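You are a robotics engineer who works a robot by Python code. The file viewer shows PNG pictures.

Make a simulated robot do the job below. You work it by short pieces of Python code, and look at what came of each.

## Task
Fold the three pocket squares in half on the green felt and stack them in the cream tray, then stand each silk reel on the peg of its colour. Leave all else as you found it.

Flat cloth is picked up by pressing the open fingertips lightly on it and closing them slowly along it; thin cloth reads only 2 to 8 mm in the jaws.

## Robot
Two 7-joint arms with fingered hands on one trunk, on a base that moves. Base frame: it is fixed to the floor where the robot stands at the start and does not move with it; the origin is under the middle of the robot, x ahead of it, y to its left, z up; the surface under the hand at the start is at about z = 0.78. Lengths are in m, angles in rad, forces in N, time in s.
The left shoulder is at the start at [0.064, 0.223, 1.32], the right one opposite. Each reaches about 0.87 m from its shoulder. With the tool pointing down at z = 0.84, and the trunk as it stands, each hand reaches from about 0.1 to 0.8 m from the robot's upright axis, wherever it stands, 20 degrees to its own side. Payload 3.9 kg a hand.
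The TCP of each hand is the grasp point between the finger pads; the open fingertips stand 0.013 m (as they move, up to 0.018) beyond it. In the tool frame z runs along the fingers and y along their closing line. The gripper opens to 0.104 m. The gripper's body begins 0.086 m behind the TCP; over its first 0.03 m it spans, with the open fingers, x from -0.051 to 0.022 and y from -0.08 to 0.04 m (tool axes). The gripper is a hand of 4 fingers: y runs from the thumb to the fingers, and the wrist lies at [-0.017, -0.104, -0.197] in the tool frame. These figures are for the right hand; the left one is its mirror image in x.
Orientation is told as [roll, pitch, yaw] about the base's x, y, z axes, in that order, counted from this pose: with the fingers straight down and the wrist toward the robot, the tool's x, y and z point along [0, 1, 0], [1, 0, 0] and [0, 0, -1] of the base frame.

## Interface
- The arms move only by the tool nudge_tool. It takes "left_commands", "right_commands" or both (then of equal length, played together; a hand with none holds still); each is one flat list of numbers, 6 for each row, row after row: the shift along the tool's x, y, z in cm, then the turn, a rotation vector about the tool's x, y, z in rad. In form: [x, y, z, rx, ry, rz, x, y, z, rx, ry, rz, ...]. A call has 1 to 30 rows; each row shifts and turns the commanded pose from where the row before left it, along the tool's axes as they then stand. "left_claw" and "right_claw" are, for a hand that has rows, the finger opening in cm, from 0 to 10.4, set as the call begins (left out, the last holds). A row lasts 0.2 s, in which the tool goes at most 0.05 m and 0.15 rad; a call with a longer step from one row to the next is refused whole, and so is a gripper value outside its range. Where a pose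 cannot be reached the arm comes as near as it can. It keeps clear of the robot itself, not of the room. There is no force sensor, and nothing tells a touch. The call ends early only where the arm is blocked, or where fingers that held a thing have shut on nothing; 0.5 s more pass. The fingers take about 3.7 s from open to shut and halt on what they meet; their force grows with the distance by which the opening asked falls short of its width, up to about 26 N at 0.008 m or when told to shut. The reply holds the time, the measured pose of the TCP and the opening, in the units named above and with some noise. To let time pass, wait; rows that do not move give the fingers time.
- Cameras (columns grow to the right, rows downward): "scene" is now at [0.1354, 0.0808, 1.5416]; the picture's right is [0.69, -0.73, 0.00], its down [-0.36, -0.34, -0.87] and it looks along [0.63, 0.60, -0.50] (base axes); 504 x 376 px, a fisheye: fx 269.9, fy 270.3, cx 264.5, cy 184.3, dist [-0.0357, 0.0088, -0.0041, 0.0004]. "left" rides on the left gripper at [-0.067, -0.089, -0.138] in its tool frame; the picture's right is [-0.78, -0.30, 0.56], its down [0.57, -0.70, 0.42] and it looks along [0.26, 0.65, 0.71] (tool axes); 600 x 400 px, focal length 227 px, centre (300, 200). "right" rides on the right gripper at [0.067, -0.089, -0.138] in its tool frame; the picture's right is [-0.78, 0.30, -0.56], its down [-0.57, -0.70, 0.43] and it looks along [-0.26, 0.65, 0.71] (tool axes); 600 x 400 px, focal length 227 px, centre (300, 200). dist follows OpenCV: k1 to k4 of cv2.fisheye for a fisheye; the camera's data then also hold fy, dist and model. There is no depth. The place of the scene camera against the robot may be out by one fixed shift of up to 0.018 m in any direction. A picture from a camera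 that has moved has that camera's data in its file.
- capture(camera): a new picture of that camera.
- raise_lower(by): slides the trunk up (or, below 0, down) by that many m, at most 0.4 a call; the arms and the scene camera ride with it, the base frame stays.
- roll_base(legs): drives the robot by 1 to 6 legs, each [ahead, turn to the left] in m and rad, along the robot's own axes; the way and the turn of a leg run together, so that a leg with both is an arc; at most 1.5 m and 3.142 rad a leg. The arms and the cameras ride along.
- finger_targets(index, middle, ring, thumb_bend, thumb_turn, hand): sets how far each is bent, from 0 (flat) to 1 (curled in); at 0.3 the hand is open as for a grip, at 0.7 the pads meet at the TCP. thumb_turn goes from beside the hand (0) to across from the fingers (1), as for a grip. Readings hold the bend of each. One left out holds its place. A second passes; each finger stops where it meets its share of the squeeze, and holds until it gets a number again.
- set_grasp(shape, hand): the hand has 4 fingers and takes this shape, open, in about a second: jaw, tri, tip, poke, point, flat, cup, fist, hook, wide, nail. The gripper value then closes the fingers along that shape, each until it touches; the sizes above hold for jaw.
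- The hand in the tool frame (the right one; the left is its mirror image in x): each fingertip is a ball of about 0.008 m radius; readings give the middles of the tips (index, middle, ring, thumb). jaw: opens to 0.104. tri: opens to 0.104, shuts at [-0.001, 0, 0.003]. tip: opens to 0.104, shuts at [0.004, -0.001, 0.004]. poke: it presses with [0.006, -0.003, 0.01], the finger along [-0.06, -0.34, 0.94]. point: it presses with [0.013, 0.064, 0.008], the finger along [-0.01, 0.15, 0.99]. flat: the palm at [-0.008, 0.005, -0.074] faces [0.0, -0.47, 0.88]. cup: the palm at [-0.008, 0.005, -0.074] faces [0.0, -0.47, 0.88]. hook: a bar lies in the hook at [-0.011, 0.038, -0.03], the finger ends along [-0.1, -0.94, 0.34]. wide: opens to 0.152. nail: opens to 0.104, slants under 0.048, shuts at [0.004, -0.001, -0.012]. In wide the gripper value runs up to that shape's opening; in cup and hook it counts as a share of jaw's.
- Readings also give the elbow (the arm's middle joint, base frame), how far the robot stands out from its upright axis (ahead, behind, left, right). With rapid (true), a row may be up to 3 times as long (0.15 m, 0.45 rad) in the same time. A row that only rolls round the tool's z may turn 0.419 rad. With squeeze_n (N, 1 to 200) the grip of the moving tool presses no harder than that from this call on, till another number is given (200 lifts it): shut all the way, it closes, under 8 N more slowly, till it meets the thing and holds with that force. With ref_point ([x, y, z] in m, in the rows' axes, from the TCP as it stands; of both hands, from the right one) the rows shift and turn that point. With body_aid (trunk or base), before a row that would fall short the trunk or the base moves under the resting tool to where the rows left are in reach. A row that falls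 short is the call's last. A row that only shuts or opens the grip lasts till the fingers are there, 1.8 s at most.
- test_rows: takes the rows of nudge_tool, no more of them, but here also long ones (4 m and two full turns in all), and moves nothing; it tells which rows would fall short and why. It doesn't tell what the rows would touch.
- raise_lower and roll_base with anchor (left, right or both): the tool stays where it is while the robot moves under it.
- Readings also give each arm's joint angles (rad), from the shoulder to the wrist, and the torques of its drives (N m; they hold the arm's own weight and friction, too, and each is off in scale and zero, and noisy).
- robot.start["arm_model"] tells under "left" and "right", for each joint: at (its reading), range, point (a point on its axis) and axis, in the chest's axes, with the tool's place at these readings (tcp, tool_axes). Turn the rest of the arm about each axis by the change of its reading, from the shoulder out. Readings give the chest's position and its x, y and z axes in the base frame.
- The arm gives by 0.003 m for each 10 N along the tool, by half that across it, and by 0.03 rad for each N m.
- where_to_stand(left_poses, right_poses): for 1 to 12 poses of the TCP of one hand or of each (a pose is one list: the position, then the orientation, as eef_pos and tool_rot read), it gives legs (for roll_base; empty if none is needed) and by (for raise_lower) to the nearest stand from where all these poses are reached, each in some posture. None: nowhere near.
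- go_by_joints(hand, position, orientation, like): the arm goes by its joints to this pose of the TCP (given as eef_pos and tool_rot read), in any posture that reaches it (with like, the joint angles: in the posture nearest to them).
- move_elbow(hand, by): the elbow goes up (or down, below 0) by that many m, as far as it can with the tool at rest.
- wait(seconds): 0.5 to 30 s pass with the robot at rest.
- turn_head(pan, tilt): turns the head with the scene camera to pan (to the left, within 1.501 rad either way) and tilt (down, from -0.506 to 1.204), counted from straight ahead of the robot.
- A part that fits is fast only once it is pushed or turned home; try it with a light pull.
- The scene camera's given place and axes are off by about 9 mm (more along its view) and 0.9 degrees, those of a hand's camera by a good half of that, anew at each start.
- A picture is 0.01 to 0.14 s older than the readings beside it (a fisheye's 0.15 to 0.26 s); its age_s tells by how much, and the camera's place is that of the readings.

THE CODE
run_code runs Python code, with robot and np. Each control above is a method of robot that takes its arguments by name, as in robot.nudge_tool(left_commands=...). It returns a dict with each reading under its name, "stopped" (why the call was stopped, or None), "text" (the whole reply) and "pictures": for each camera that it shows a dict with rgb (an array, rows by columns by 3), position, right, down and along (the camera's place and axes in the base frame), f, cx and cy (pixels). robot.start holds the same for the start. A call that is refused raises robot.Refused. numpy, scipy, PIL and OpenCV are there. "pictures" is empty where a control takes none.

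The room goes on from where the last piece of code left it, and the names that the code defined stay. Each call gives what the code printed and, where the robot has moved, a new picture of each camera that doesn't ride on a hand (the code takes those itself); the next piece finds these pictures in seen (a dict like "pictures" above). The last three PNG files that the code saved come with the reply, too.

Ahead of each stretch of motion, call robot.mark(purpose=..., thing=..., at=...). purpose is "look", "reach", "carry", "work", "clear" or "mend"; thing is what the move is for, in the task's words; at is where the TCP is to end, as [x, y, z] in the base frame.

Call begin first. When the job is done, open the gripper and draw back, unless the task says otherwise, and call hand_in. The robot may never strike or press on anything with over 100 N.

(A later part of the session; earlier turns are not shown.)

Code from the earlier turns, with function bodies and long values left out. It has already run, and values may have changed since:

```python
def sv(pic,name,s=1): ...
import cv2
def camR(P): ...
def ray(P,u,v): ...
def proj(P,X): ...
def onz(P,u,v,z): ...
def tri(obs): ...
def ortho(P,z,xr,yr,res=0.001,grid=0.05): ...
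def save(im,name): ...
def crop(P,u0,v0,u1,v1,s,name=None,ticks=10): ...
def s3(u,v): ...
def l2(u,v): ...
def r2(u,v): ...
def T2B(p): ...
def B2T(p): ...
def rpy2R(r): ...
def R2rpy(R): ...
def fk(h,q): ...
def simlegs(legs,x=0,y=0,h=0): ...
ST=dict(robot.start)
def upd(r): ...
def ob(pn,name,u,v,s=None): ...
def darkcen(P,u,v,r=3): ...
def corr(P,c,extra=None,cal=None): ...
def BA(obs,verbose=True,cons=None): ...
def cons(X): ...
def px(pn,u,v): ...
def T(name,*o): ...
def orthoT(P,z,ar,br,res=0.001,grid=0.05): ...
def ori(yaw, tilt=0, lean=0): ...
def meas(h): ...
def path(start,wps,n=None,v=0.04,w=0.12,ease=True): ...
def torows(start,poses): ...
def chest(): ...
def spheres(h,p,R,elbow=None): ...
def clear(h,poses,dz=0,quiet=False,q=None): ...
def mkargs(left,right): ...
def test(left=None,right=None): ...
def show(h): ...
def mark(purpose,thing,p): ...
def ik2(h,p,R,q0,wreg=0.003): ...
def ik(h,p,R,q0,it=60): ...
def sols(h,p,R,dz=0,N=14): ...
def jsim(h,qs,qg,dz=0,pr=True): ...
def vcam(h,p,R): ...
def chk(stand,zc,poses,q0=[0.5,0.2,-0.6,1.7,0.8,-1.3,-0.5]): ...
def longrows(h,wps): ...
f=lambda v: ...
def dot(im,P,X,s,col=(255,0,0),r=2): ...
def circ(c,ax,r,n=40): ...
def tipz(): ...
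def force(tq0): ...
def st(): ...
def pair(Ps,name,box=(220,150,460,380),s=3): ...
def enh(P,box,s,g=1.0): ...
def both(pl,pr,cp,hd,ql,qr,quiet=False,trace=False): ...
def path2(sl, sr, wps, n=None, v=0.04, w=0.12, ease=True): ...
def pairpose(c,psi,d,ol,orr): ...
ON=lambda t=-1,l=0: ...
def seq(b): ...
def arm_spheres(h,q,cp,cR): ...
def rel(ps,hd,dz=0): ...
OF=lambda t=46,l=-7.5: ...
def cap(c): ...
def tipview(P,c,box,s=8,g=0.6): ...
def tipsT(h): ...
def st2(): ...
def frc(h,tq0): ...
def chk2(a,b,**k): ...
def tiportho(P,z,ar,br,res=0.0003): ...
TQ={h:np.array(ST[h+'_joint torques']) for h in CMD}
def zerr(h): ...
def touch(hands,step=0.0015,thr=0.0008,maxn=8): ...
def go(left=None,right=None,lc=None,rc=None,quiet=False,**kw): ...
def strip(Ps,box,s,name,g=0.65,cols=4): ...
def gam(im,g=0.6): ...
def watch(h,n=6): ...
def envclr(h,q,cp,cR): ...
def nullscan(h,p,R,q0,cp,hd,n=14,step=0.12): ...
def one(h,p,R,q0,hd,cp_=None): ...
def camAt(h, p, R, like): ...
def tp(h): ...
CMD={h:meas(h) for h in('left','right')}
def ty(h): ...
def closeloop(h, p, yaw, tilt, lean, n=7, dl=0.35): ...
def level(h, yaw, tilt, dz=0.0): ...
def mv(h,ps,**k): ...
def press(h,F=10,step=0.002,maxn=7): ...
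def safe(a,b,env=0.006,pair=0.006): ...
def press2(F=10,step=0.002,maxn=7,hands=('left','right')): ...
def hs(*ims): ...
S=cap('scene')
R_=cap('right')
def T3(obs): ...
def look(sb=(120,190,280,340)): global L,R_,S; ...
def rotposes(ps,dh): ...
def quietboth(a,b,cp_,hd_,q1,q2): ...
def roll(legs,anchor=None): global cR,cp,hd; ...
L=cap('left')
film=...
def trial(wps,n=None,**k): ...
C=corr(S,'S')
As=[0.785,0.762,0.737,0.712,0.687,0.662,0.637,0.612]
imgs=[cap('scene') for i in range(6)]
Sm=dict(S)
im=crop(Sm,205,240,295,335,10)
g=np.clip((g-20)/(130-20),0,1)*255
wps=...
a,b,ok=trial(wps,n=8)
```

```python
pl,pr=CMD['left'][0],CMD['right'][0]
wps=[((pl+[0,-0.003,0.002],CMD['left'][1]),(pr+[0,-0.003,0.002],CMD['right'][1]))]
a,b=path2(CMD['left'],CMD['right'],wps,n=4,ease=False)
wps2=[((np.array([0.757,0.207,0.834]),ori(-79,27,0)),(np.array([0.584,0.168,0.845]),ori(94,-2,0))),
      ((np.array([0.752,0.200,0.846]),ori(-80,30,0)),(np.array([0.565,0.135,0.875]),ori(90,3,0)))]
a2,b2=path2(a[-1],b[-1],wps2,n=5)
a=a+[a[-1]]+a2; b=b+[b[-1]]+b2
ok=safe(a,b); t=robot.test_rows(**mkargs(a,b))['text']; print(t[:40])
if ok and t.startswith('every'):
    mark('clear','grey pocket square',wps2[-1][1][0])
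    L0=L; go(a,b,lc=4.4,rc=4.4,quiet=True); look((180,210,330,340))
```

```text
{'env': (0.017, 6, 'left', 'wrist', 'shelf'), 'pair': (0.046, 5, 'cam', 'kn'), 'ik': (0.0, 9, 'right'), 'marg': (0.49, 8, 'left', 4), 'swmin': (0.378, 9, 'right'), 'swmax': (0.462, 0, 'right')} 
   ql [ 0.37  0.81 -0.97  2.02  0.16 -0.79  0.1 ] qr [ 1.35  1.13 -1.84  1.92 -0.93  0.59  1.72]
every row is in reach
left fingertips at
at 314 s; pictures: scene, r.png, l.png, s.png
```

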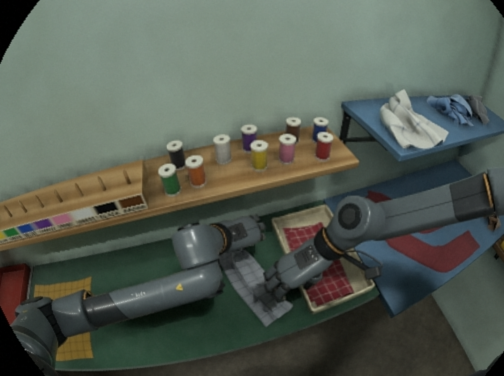

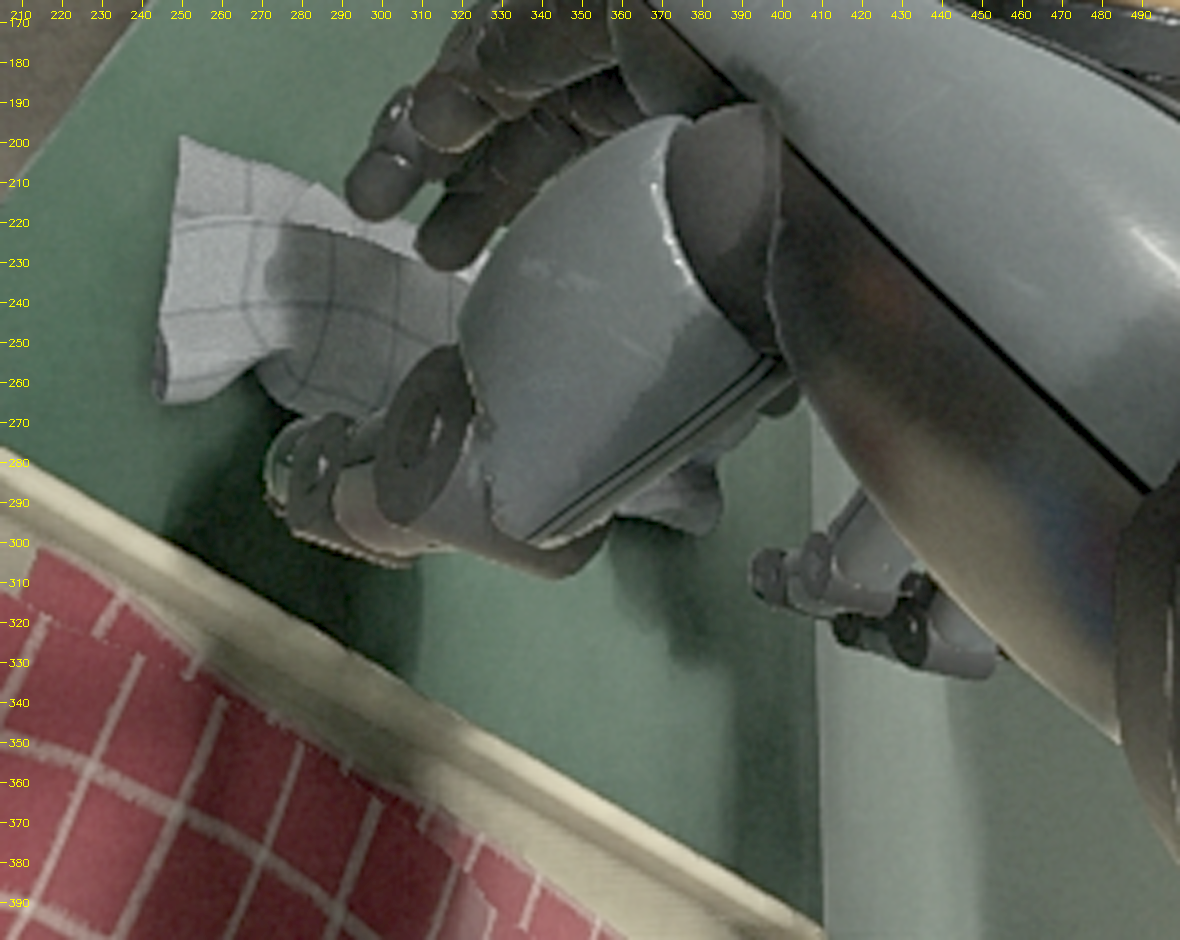

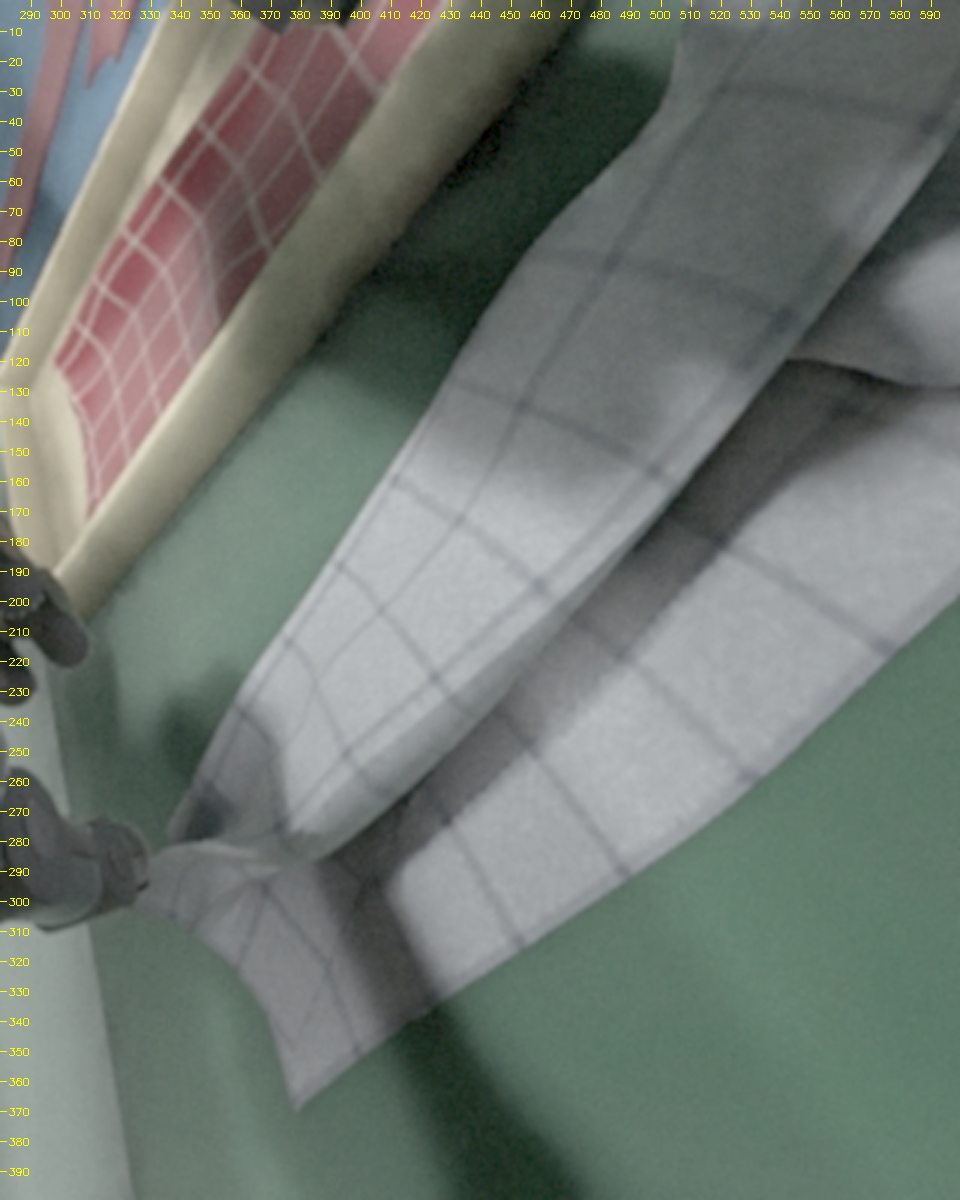

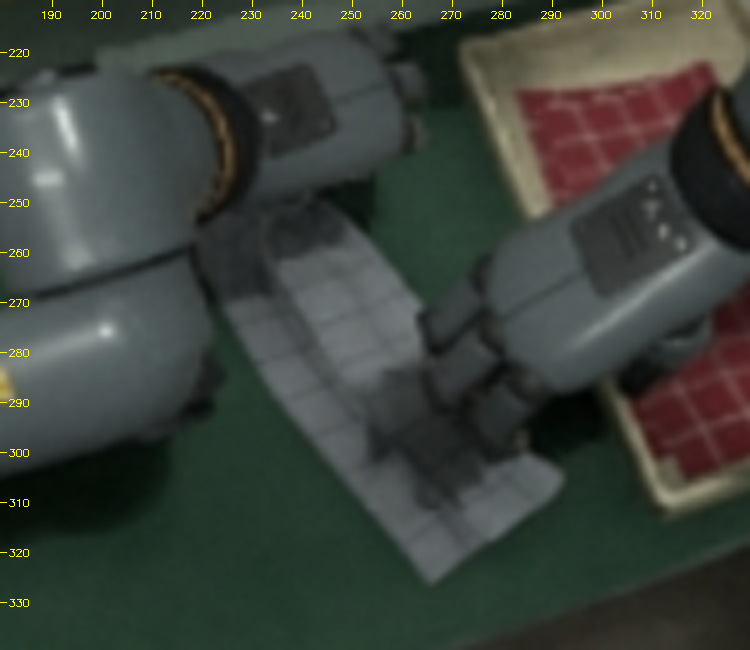

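```python
imgs=[cap('scene') for i in range(8)]
Sm=dict(S); Sm['rgb']=np.mean([p['rgb'] for p in imgs],0).astype(np.uint8); Cm=corr(Sm,'S')
im=crop(Sm,210,240,300,332,11); g=im.astype(float); g=np.clip((g-25)/(140-25),0,1)*255; save(g.astype(np.uint8),'s.png')
imgs=[cap('left') for i in range(4)]
Lm=dict(L); Lm['rgb']=np.mean([p['rgb'] for p in imgs],0).astype(np.uint8)
im=crop(Lm,320,170,480,380,5); g=im.astype(float); g=np.clip((g-40)/(170-40),0,1)**0.8*255; save(g.astype(np.uint8),'l.png')
z=0.798
a_=orthoT(Cm,z,(0.50,0.81),(0.10,0.31),0.0004,0.05); b_=orthoT(Lm,z,(0.50,0.81),(0.10,0.31),0.0004,0.05); c_=orthoT(R_,z,(0.50,0.81),(0.10,0.31),0.0004,0.05)
save(gam(np.hstack([a_,b_,c_]),0.7),'o.png')
```

```text
at 314 s; pictures: s.png, l.png, o.png
```

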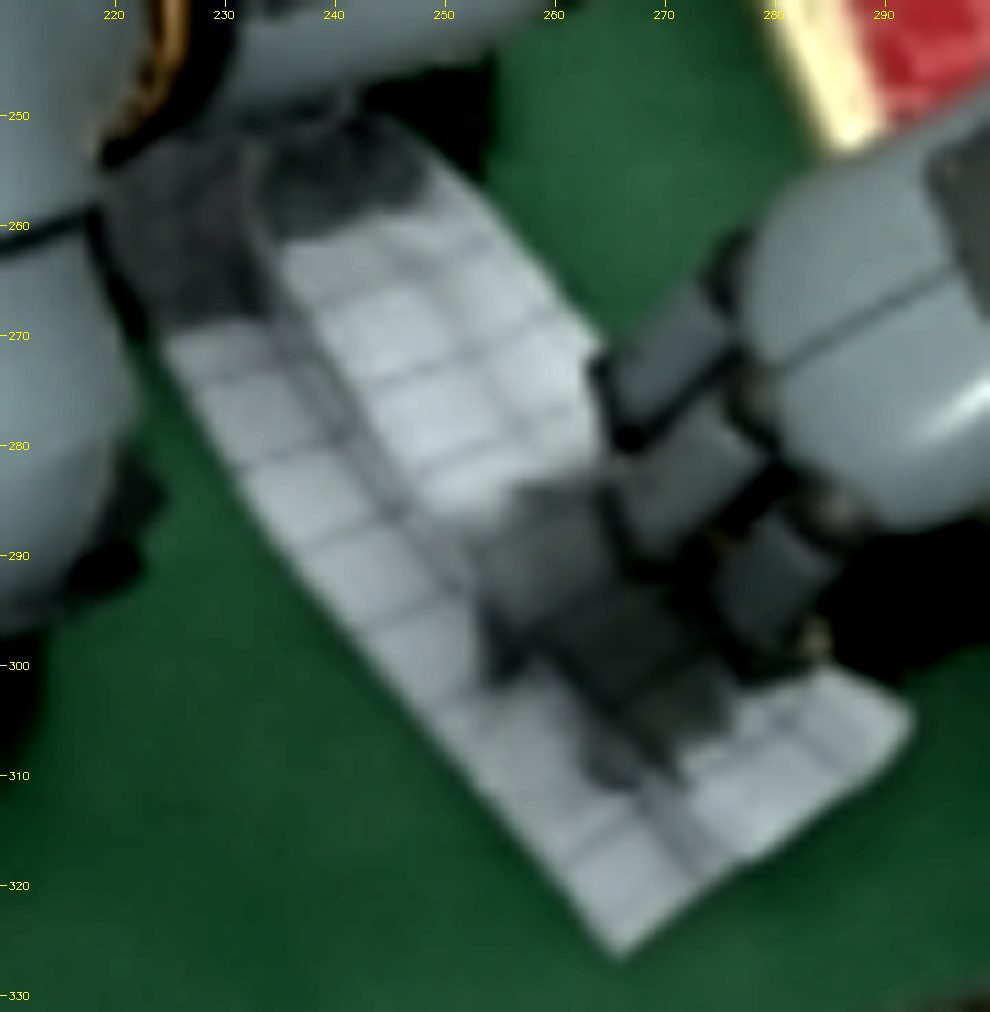

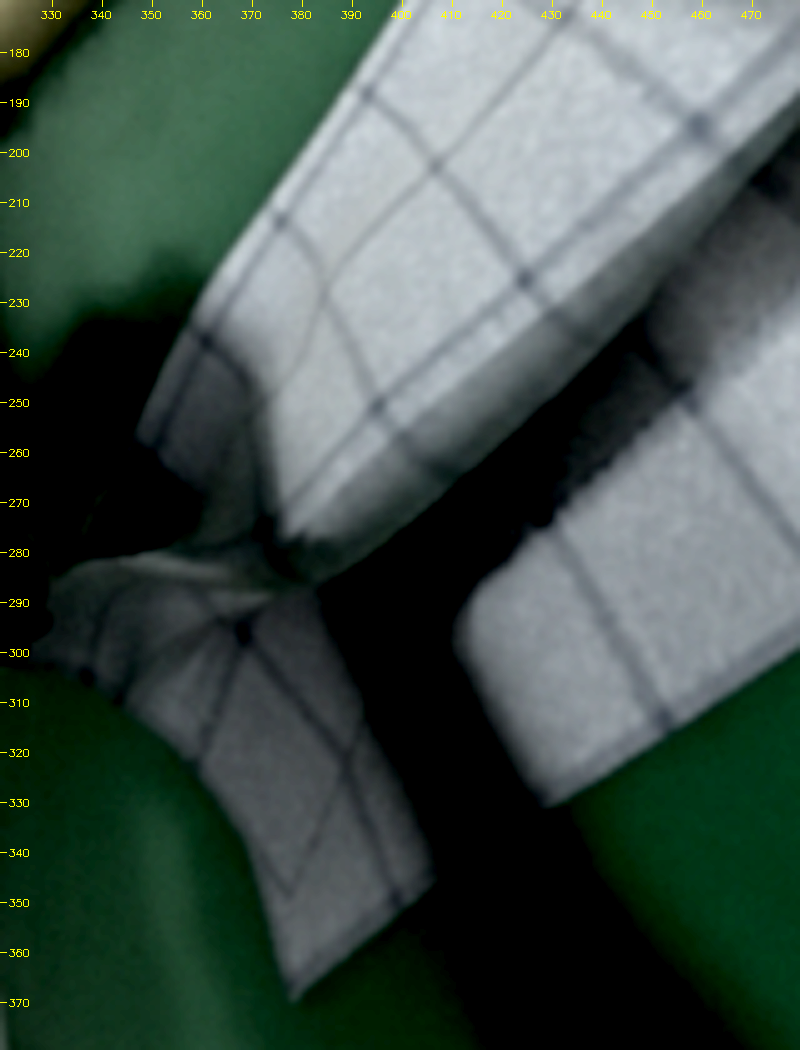

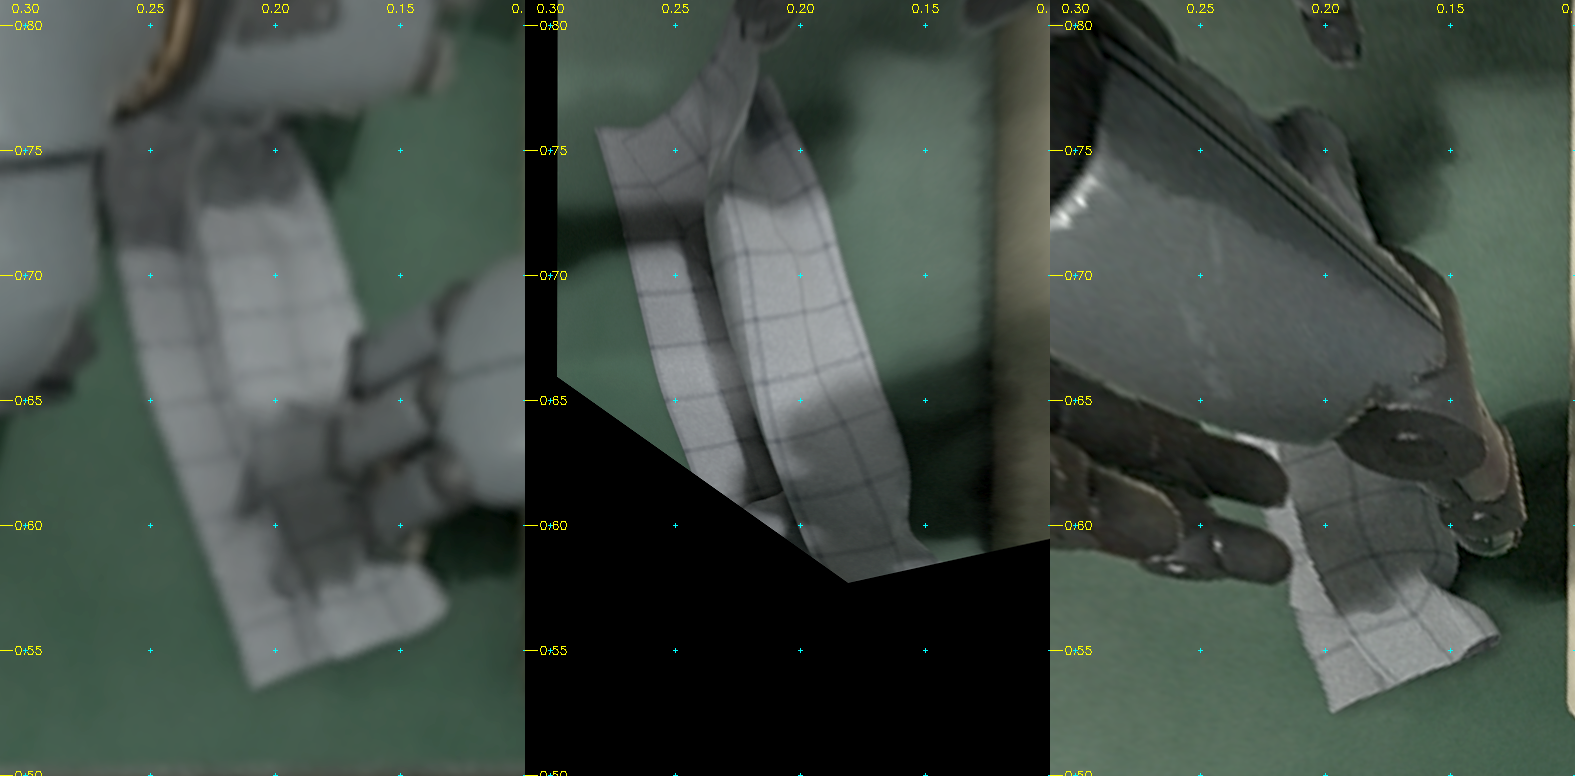

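```python
for n,o in [('C8L4',[(L,594,42),(R_,287,222)]),('C8L5',[(L,521,30),(R_,287,240)]),('C7L4',[(L,543,105),(R_,305,227)]),('C7L5',[(L,484,87),(R_,304,244)]),
            ('C9L4',[(Cm,269,311),(R_,267,220)]),('C9L5',[(Cm,280,305),(R_,266,240)]),('C10L6',[(Cm,292,306),(R_,246,260)]),('low corner',[(Cm,266,326),(R_,250,199)]),
            ('C4L4',[(L,425,225),(Cm,243,274.5)]),('C4L5',[(L,407,203),(Cm,252,272.5)]),('C3L5',[(L,385,228),(Cm,247,265)]),('C3L6',[(L,376,213),(Cm,254,261)])]:
    t=tri(o); X=t[0] if isinstance(t,tuple) else t
    print(n,B2T(X).round(3),[(proj(P,X)-[u,v]).round(1).tolist() for P,u,v in o])
save(gam(crop(R_,230,185,330,285,10,None),0.6),'r.png')
```

```text
C8L4 [0.583 0.198 0.801] [[27.3, -13.5], [3.0, 4.0]]
C8L5 [0.589 0.174 0.807] [[18.6, -10.9], [3.4, 3.8]]
C7L4 [0.606 0.208 0.804] [[17.8, -6.7], [2.6, 2.9]]
C7L5 [0.612 0.184 0.807] [[15.5, -7.2], [3.6, 3.3]]
C9L4 [0.562 0.189 0.798] [[1.0, 2.8], [5.7, 2.6]]
C9L5 [0.567 0.161 0.808] [[0.7, 2.3], [4.9, 2.4]]
C10L6 [0.558 0.134 0.801] [[0.7, 1.7], [4.2, 1.9]]
low corner [0.533 0.206 0.787] [[1.0, 2.0], [4.4, 1.8]]
C4L4 [0.681 0.22  0.802] [[-2.2, 1.0], [0.2, 0.5]]
C4L5 [0.688 0.195 0.792] [[1.2, -0.7], [-0.1, -0.3]]
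C3L5 [0.711 0.201 0.794] [[0.5, -0.5], [-0.1, -0.2]]
C3L6 [0.723 0.179 0.783] [[-0.2, 0.2], [0.1, 0.1]]
at 314 s; pictures: r.png
```

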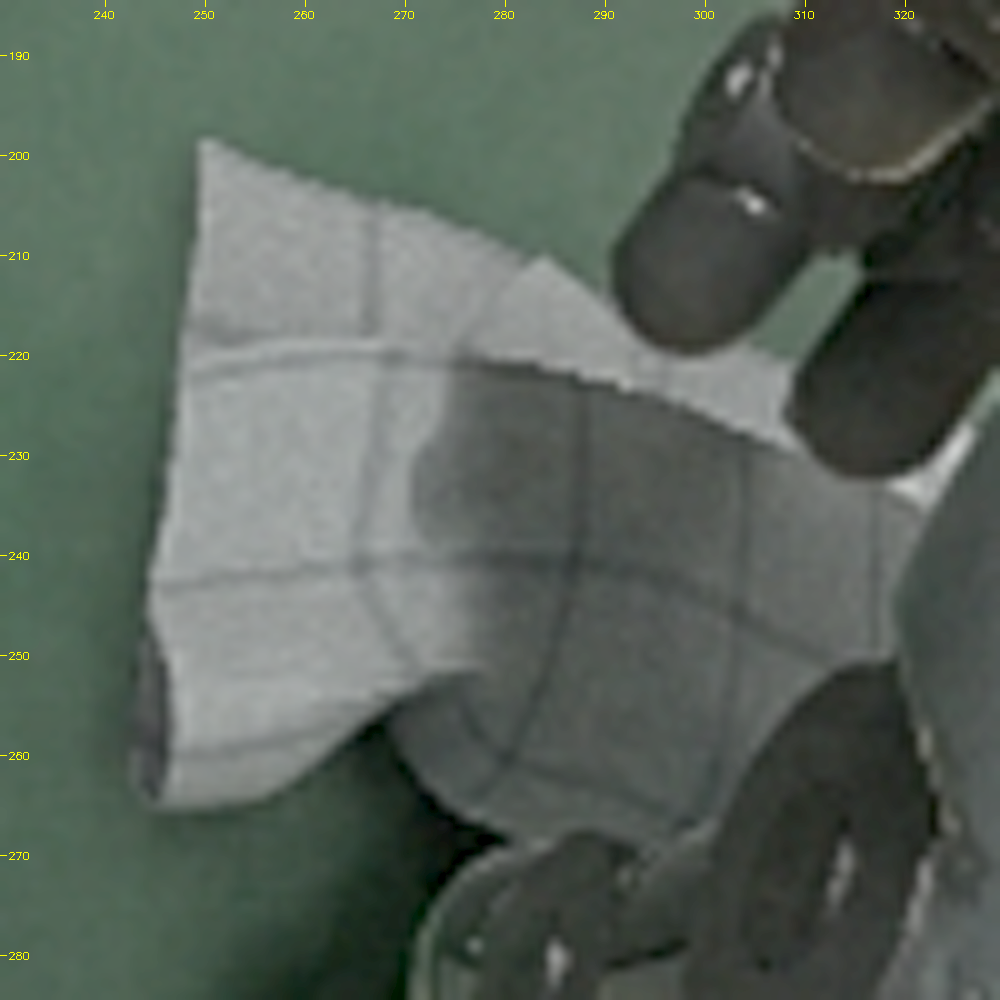

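```python
for uv in [(287,222),(287,240),(280,261),(267,220),(266,241),(305,228),(304,245)]: print(uv,B2T(onz(R_,*uv,0.803)).round(3))
R0=R_
Rr=ori(106,2,0); pr=np.array([0.578,0.172,0.834])
b=path(CMD['right'],[(pr,Rr)],n=6)
ok=safe(None,b); t=robot.test_rows(**mkargs(None,b))['text']; print(t[:40])
if ok and t.startswith('every'):
    mark('reach','grey pocket square',[0.578,0.172,0.8])
    go(None,b,rc=5.6,quiet=True); R_=cap('right'); save(gam(crop(R_,215,175,345,315,8,None),0.6),'r.png')
```

```text
(287, 222) [0.576 0.199 0.803]
(287, 240) [0.585 0.178 0.803]
(280, 261) [0.587 0.152 0.803]
(267, 220) [0.553 0.184 0.803]
(266, 241) [0.563 0.162 0.803]
(305, 228) [0.602 0.208 0.803]
(304, 245) [0.608 0.187 0.803]
{'env': (0.022, 5, 'left', 'wrist', 'shelf'), 'pair': (0.033, 5, 'cam', 'kn'), 'ik': (0.0, 5, 'right'), 'marg': (0.49, 0, 'left', 4), 'swmin': (0.382, 0, 'right'), 'swmax': (0.433, 5, 'right')} 
   ql [ 0.38  0.82 -0.99  2.02  0.16 -0.79  0.12] qr [ 1.33  0.86 -1.86  1.7  -0.86  0.72  1.5 ]
every row is in reach
right fingertips a
at 315 s; pictures: scene, r.png
```

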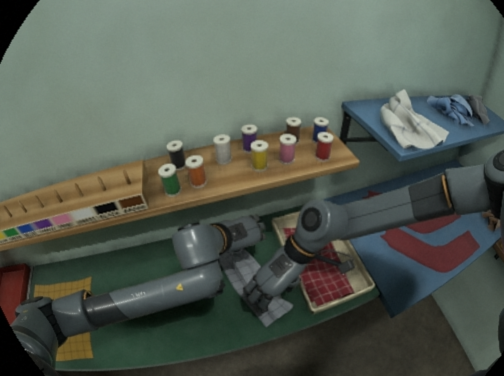

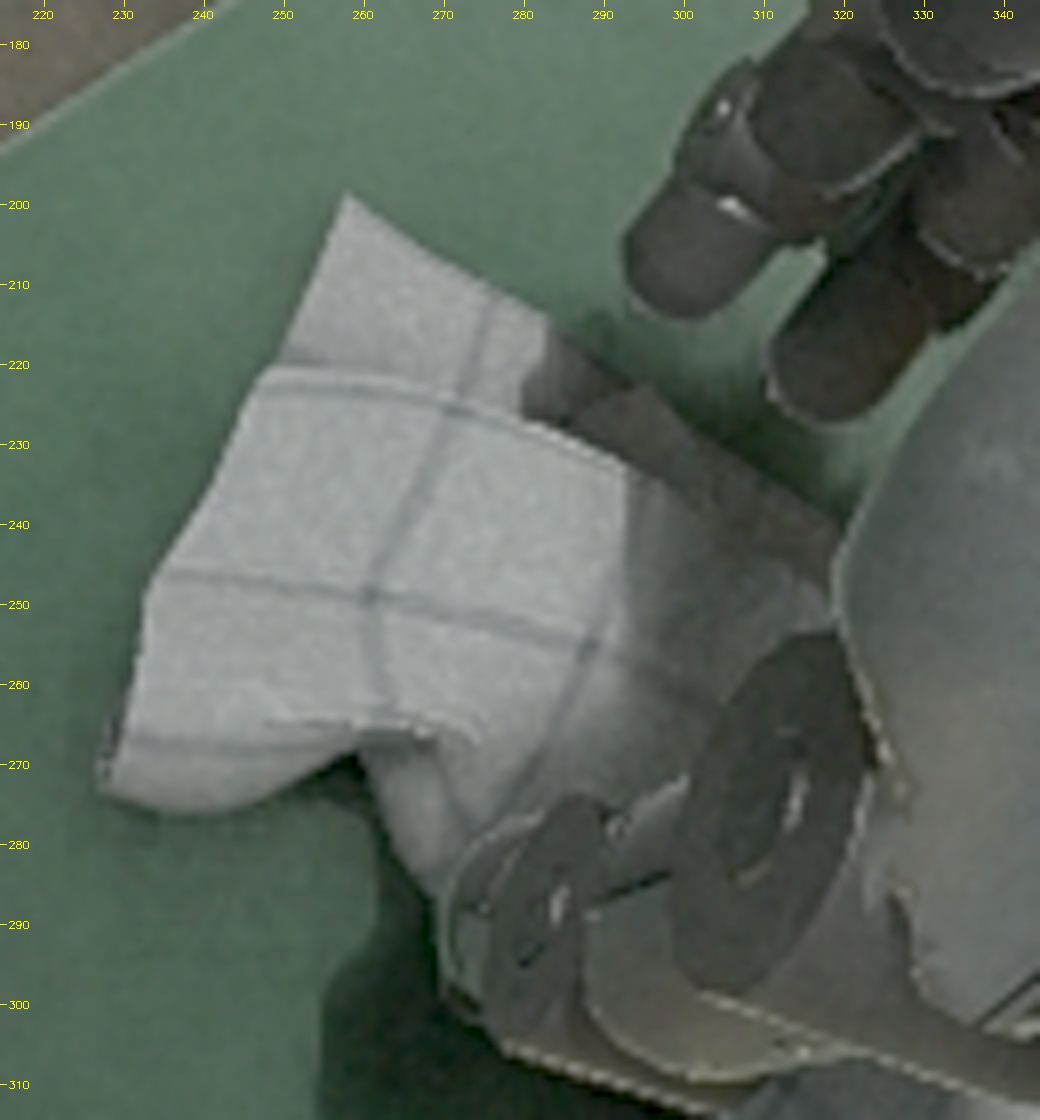

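```python
for n,p0,p1 in [('C8L5',(287.3,240.3),(288,255.3)),('C8L4',(288,223),(293,233.5)),('C9L5',(265.5,241),(261,249)),('C9L4',(268,220),(271.3,225.6)),('C8L6',(280.3,261),(274,281)),('C10L5',(244.5,243),(235,246)),('C10L4',(248.5,222.5),(246,223.5)),('C10L6',(246.5,260),(230,267)),('lowc',(249.8,198.5),(258,198.7)),('upc',(283.5,210),(295,222.5))]:
    o=[(R0,*p0),(R_,*p1)]; t=tri(o); X=t[0] if isinstance(t,tuple) else t
    print(n,B2T(X).round(3),[(proj(P,X)-[u,v]).round(1).tolist() for P,u,v in o])
print(tipsT('right').round(3))
```

```text
C8L5 [0.582 0.172 0.812] [[-0.1, 0.2], [0.2, -0.2]]
C8L4 [0.571 0.186 0.819] [[-0.3, 0.3], [0.4, -0.3]]
C9L5 [0.563 0.162 0.803] [[0.1, -0.1], [-0.1, 0.1]]
C9L4 [0.555 0.187 0.8  ] [[0.0, -0.0], [-0.1, 0.0]]
C8L6 [0.591 0.155 0.796] [[-0.1, 0.2], [0.2, -0.2]]
C10L5 [0.547 0.153 0.79 ] [[0.0, -0.1], [-0.1, 0.1]]
C10L4 [0.539 0.174 0.793] [[-0.2, 0.3], [0.3, -0.3]]
C10L6 [0.556 0.136 0.796] [[-0.0, 0.0], [0.0, -0.0]]
lowc [0.528 0.21  0.781] [[0.1, -0.1], [-0.1, 0.1]]
upc [0.574 0.228 0.78 ] [[-0.1, 0.1], [0.1, -0.1]]
[[0.56  0.203 0.829]
 [0.579 0.209 0.831]
 [0.601 0.216 0.836]
 [0.59  0.137 0.833]]
at 315 s; pictures: none, as the robot has not moved
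```

```python
Rr=ori(108,3,-3); pr=np.array([0.582,0.172,0.7995])
b=path(CMD['right'],[(pr,Rr)],n=4,ease=False)
def filmshow(box=(230,180,370,330),name='r.png'):
    ims=[gam(crop(p,*box,4,None),0.6) for p in film]
    while len(ims)%3: ims.append(ims[-1]*0)
    save(np.vstack([np.hstack(ims[i:i+3]) for i in range(0,len(ims),3)]),name)
if safe(None,b):
    TQ['right']=np.array(ST['right_joint torques'])
    mv('right',b); print(zerr('right')); tp('right'); film=[cap('right')]
    mark('work','grey pocket square',pr)
    mv('right',[(pr-[0,0,0.001],Rr)],c=0); tp('right'); film.append(cap('right')); watch('right',5)
    filmshow((220,180,360,330))
```

```text
{'env': (0.022, 3, 'left', 'wrist', 'shelf'), 'pair': (0.036, 0, 'cam', 'kn'), 'ik': (0.0, 3, 'right'), 'marg': (0.49, 0, 'left', 4), 'swmin': (0.4, 0, 'left'), 'swmax': (0.456, 3, 'right')} 
   ql [ 0.38  0.82 -0.99  2.02  0.16 -0.79  0.12] qr [ 1.25  0.82 -1.87  1.61 -0.79  0.71  1.33]
0.00029999999999996696
316.4 w 0.0552 [[0.0349, 0.0046], [0.0355, 0.0039], [-0.0372, 0.0022]] z [0.7957 0.7979 0.7963] F [ 0.7  0.5 -0.6] p [0.5824 0.1727 0.7998]
317.0 w 0.0468 [[0.0301, 0.0035], [0.0295, 0.0044], [-0.031, 0.0023]] z [0.7954 0.796  0.7952] F [ 2.   2.2 -4. ] p [0.5825 0.1731 0.7986]
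317.5 0.0312 [[0.0094, 0.0221, 0.0047], [-0.011, 0.0208, 0.0036], [0.0001, -0.025, 0.0035]] [0.7942 0.7967 0.7945] [ 1.5  1.8 -2.8]
318.1 0.0146 [[0.0077, 0.0159, 0.0044], [-0.0112, 0.0124, 0.0045], [0.0002, -0.0171, 0.0034]] [0.7944 0.7956 0.7948] [ 0.8  1.  -1.3]
318.7 0.0 [[0.0074, 0.0067, 0.0038], [-0.0104, 0.0056, 0.0048], [0.0001, -0.0113, 0.0028]] [0.7947 0.795  0.7956] [ 0.8  0.8 -1.4]
319.3 0.0 [[0.0076, 0.0034, 0.0045], [-0.0114, 0.0024, 0.0053], [-0.0012, -0.0102, 0.0057]] [0.7945 0.795  0.7935] [1.6 0.9 0.3]
at 319 s; pictures: scene, r.png
```

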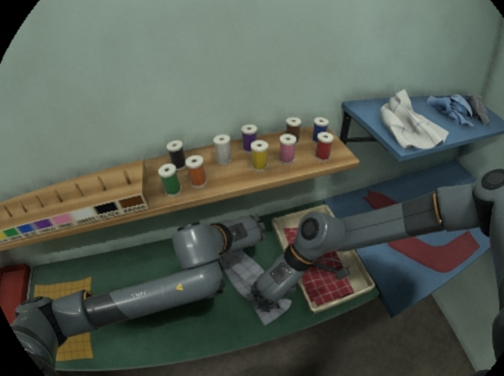

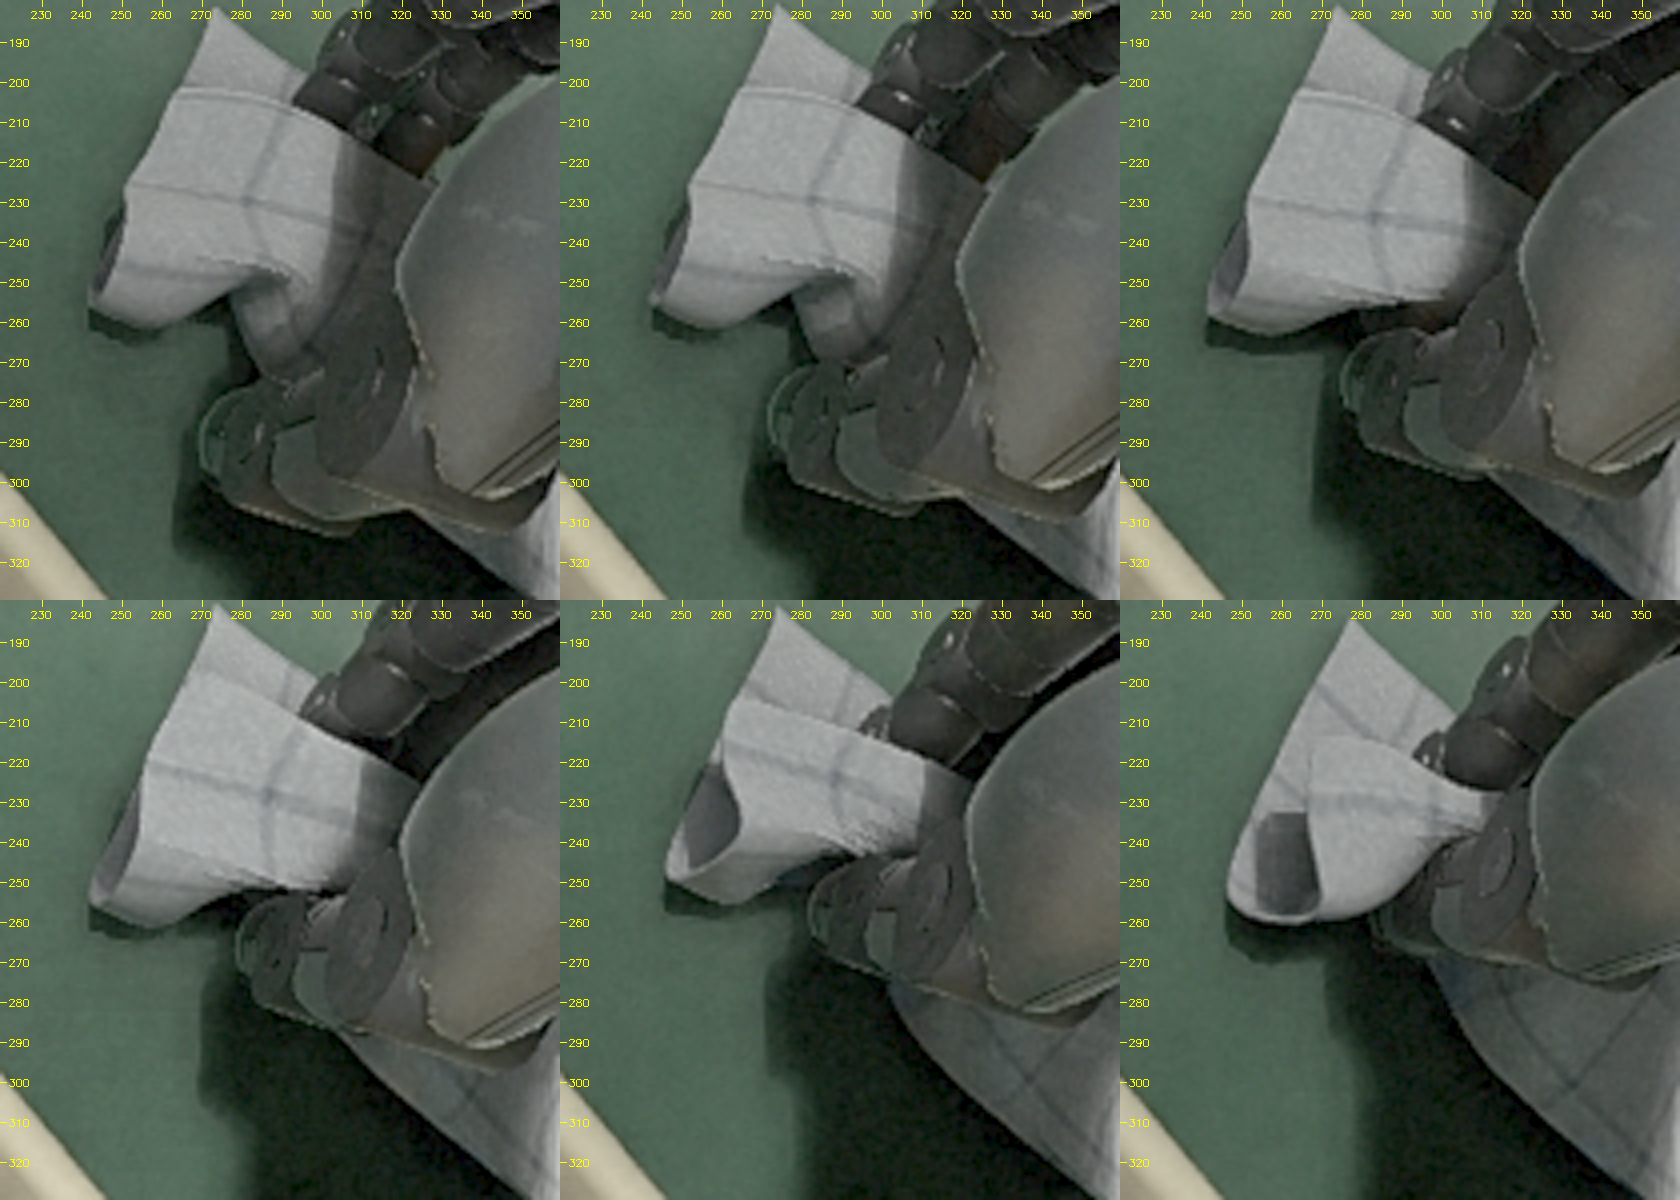

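```python
wps=[((np.array([0.756,0.205,0.850]),ori(-82,31,0)),(np.array([0.580,0.176,0.835]),ori(104,2,-2))),
     ((np.array([0.762,0.215,0.856]),ori(-85,33,0)),(np.array([0.572,0.190,0.880]),ori(96,-1,-1))),
     ((np.array([0.765,0.220,0.860]),ori(-86,34,0)),(np.array([0.562,0.205,0.922]),ori(90,-4,0)))]
a,b,ok=trial(wps,n=9)
if ok:
    mark('work','grey pocket square',wps[-1][1][0])
    go(a,b,quiet=True); look((190,210,320,345))
```

```text
{'env': (0.006, 8, 'left', 'wrist', 'shelf'), 'pair': (0.036, 8, 'housing', 'kn'), 'ik': (0.0, 8, 'right'), 'marg': (0.45, 6, 'left', 4), 'swmin': (0.38, 8, 'right'), 'swmax': (0.453, 0, 'right')} 
   ql [ 0.42  0.93 -1.    2.07  0.22 -0.74  0.02] qr [ 1.53  0.96 -1.86  1.92 -0.85  0.64  1.97]
True reach ok
at 322 s; pictures: scene, r.png, l.png, s.png
```

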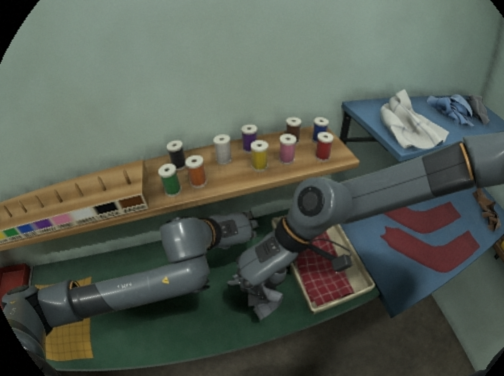

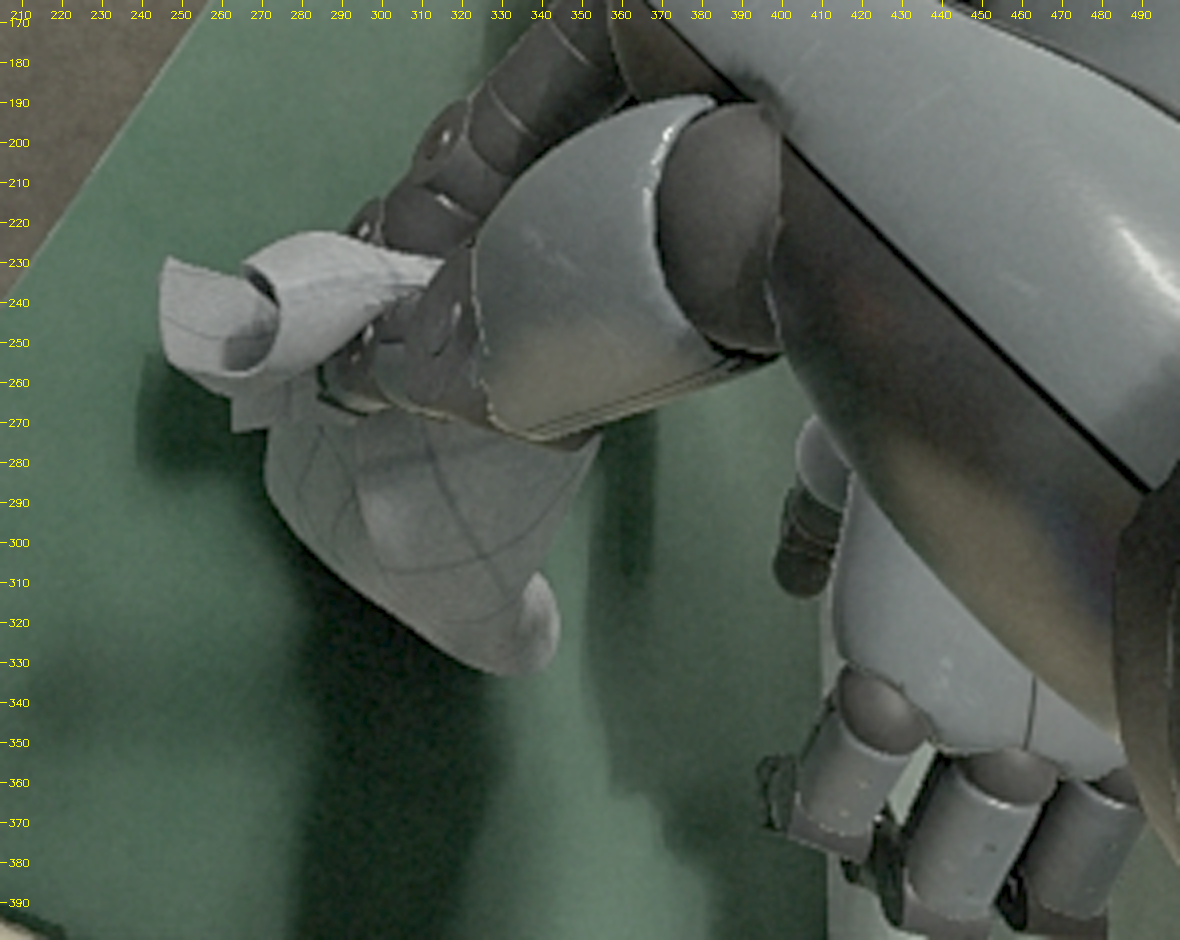

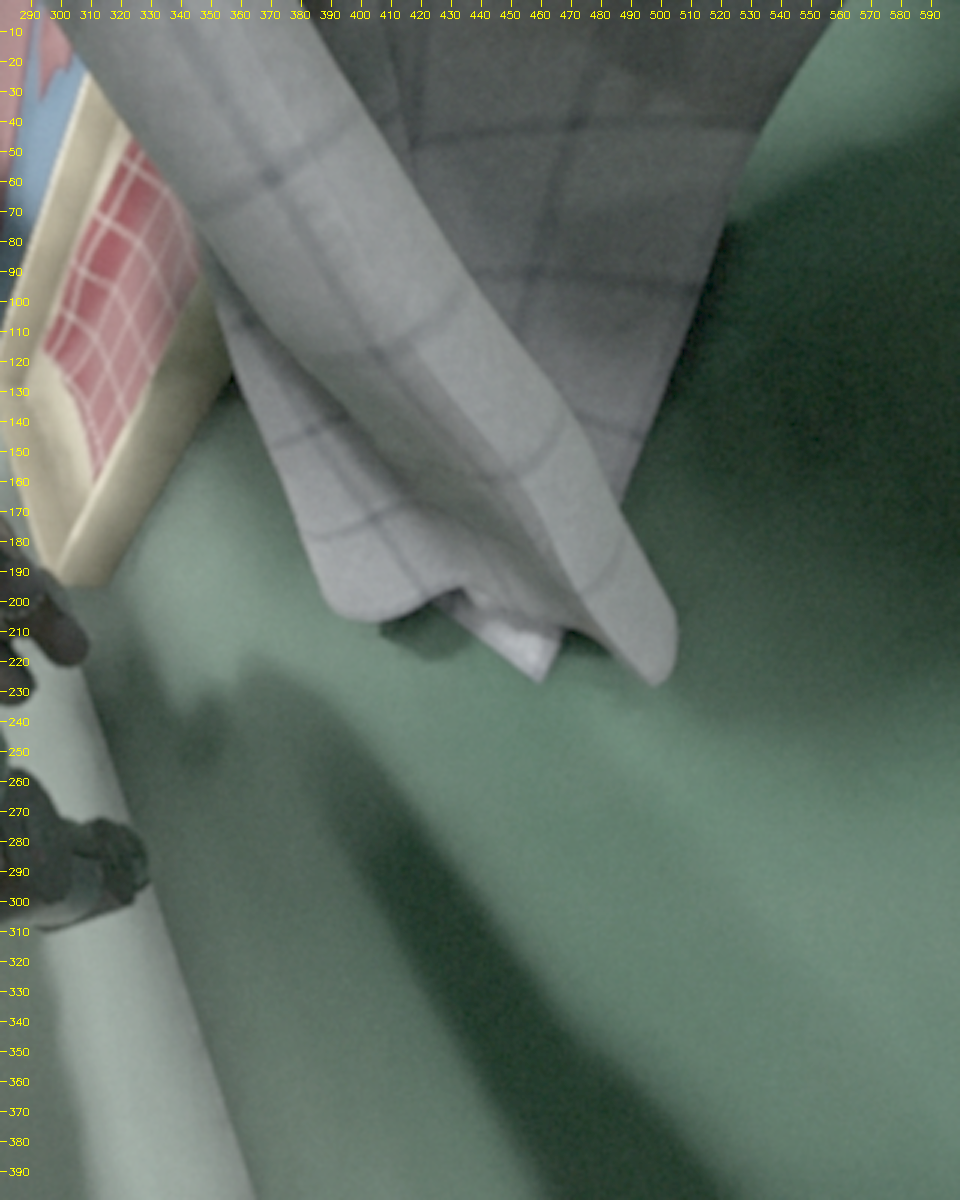

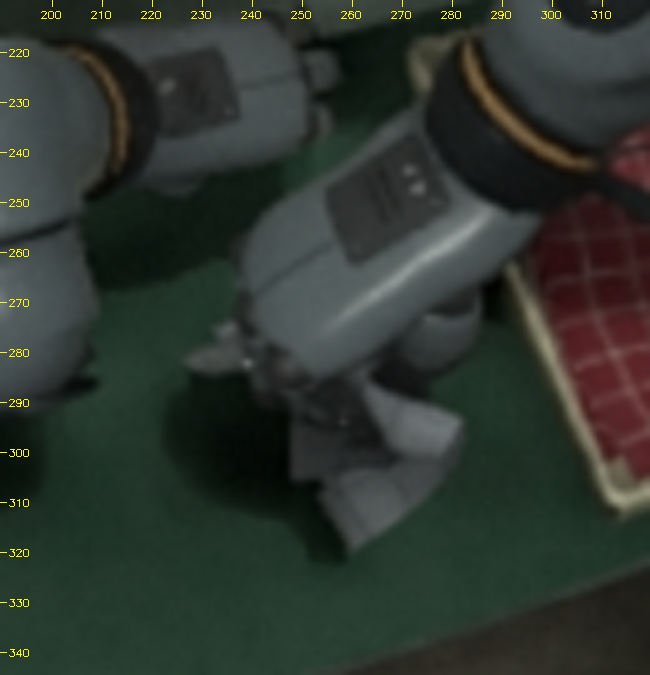

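```python
def avg(cam,n=5):
    ims=[cap(cam) for i in range(n)]; P=dict(ims[-1]); P['rgb']=np.mean([p['rgb'] for p in ims],0).astype(np.uint8); return P
def enh(P,box,s,lo=25,hi=150,g=0.8,name=None):
    im=crop(P,*box,s,None,ticks=0).astype(float); im=(np.clip((im-lo)/(hi-lo),0,1)**g*255).astype(np.uint8); im=np.ascontiguousarray(im)
    u0,v0,u1,v1=box
    for u in range((u0//10+1)*10,u1,10):
        c=int((u-u0+0.5)*s); cv2.line(im,(c,0),(c,6),(255,255,0),1); cv2.putText(im,str(u),(c-12,18),0,0.35,(255,255,0),1)
    for v in range((v0//10+1)*10,v1,10):
        c=int((v-v0+0.5)*s); cv2.line(im,(0,c),(6,c),(255,255,0),1); cv2.putText(im,str(v),(8,c+4),0,0.35,(255,255,0),1)
    if name: save(im,name)
    return im
L=avg('left'); R_=avg('right')
enh(L,(290,0,570,240),5,20,120,name='l.png'); enh(R_,(235,210,365,345),8,20,130,name='r.png')
print(B2T(L['position']),B2T(R_['position']))
for uv in [(498,227),(470,210),(437,198),(400,207),(460,226),(488,168),(510,100)]: print(uv,[B2T(onz(L,*uv,z)).round(3).tolist() for z in (0.781,0.80)])
```

```text
[0.6276 0.303  0.934 ] [0.5043 0.1155 1.0658]
(498, 227) [[0.682, 0.261, 0.781], [0.675, 0.266, 0.8]]
(470, 210) [[0.687, 0.244, 0.781], [0.679, 0.252, 0.8]]
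(437, 198) [[0.697, 0.224, 0.781], [0.689, 0.234, 0.8]]
(400, 207) [[0.725, 0.209, 0.781], [0.713, 0.22, 0.8]]
(460, 226) [[0.698, 0.248, 0.781], [0.689, 0.255, 0.8]]
(488, 168) [[0.663, 0.232, 0.781], [0.659, 0.241, 0.8]]
(510, 100) [[0.632, 0.211, 0.781], [0.632, 0.223, 0.8]]
at 322 s; pictures: l.png, r.png
```

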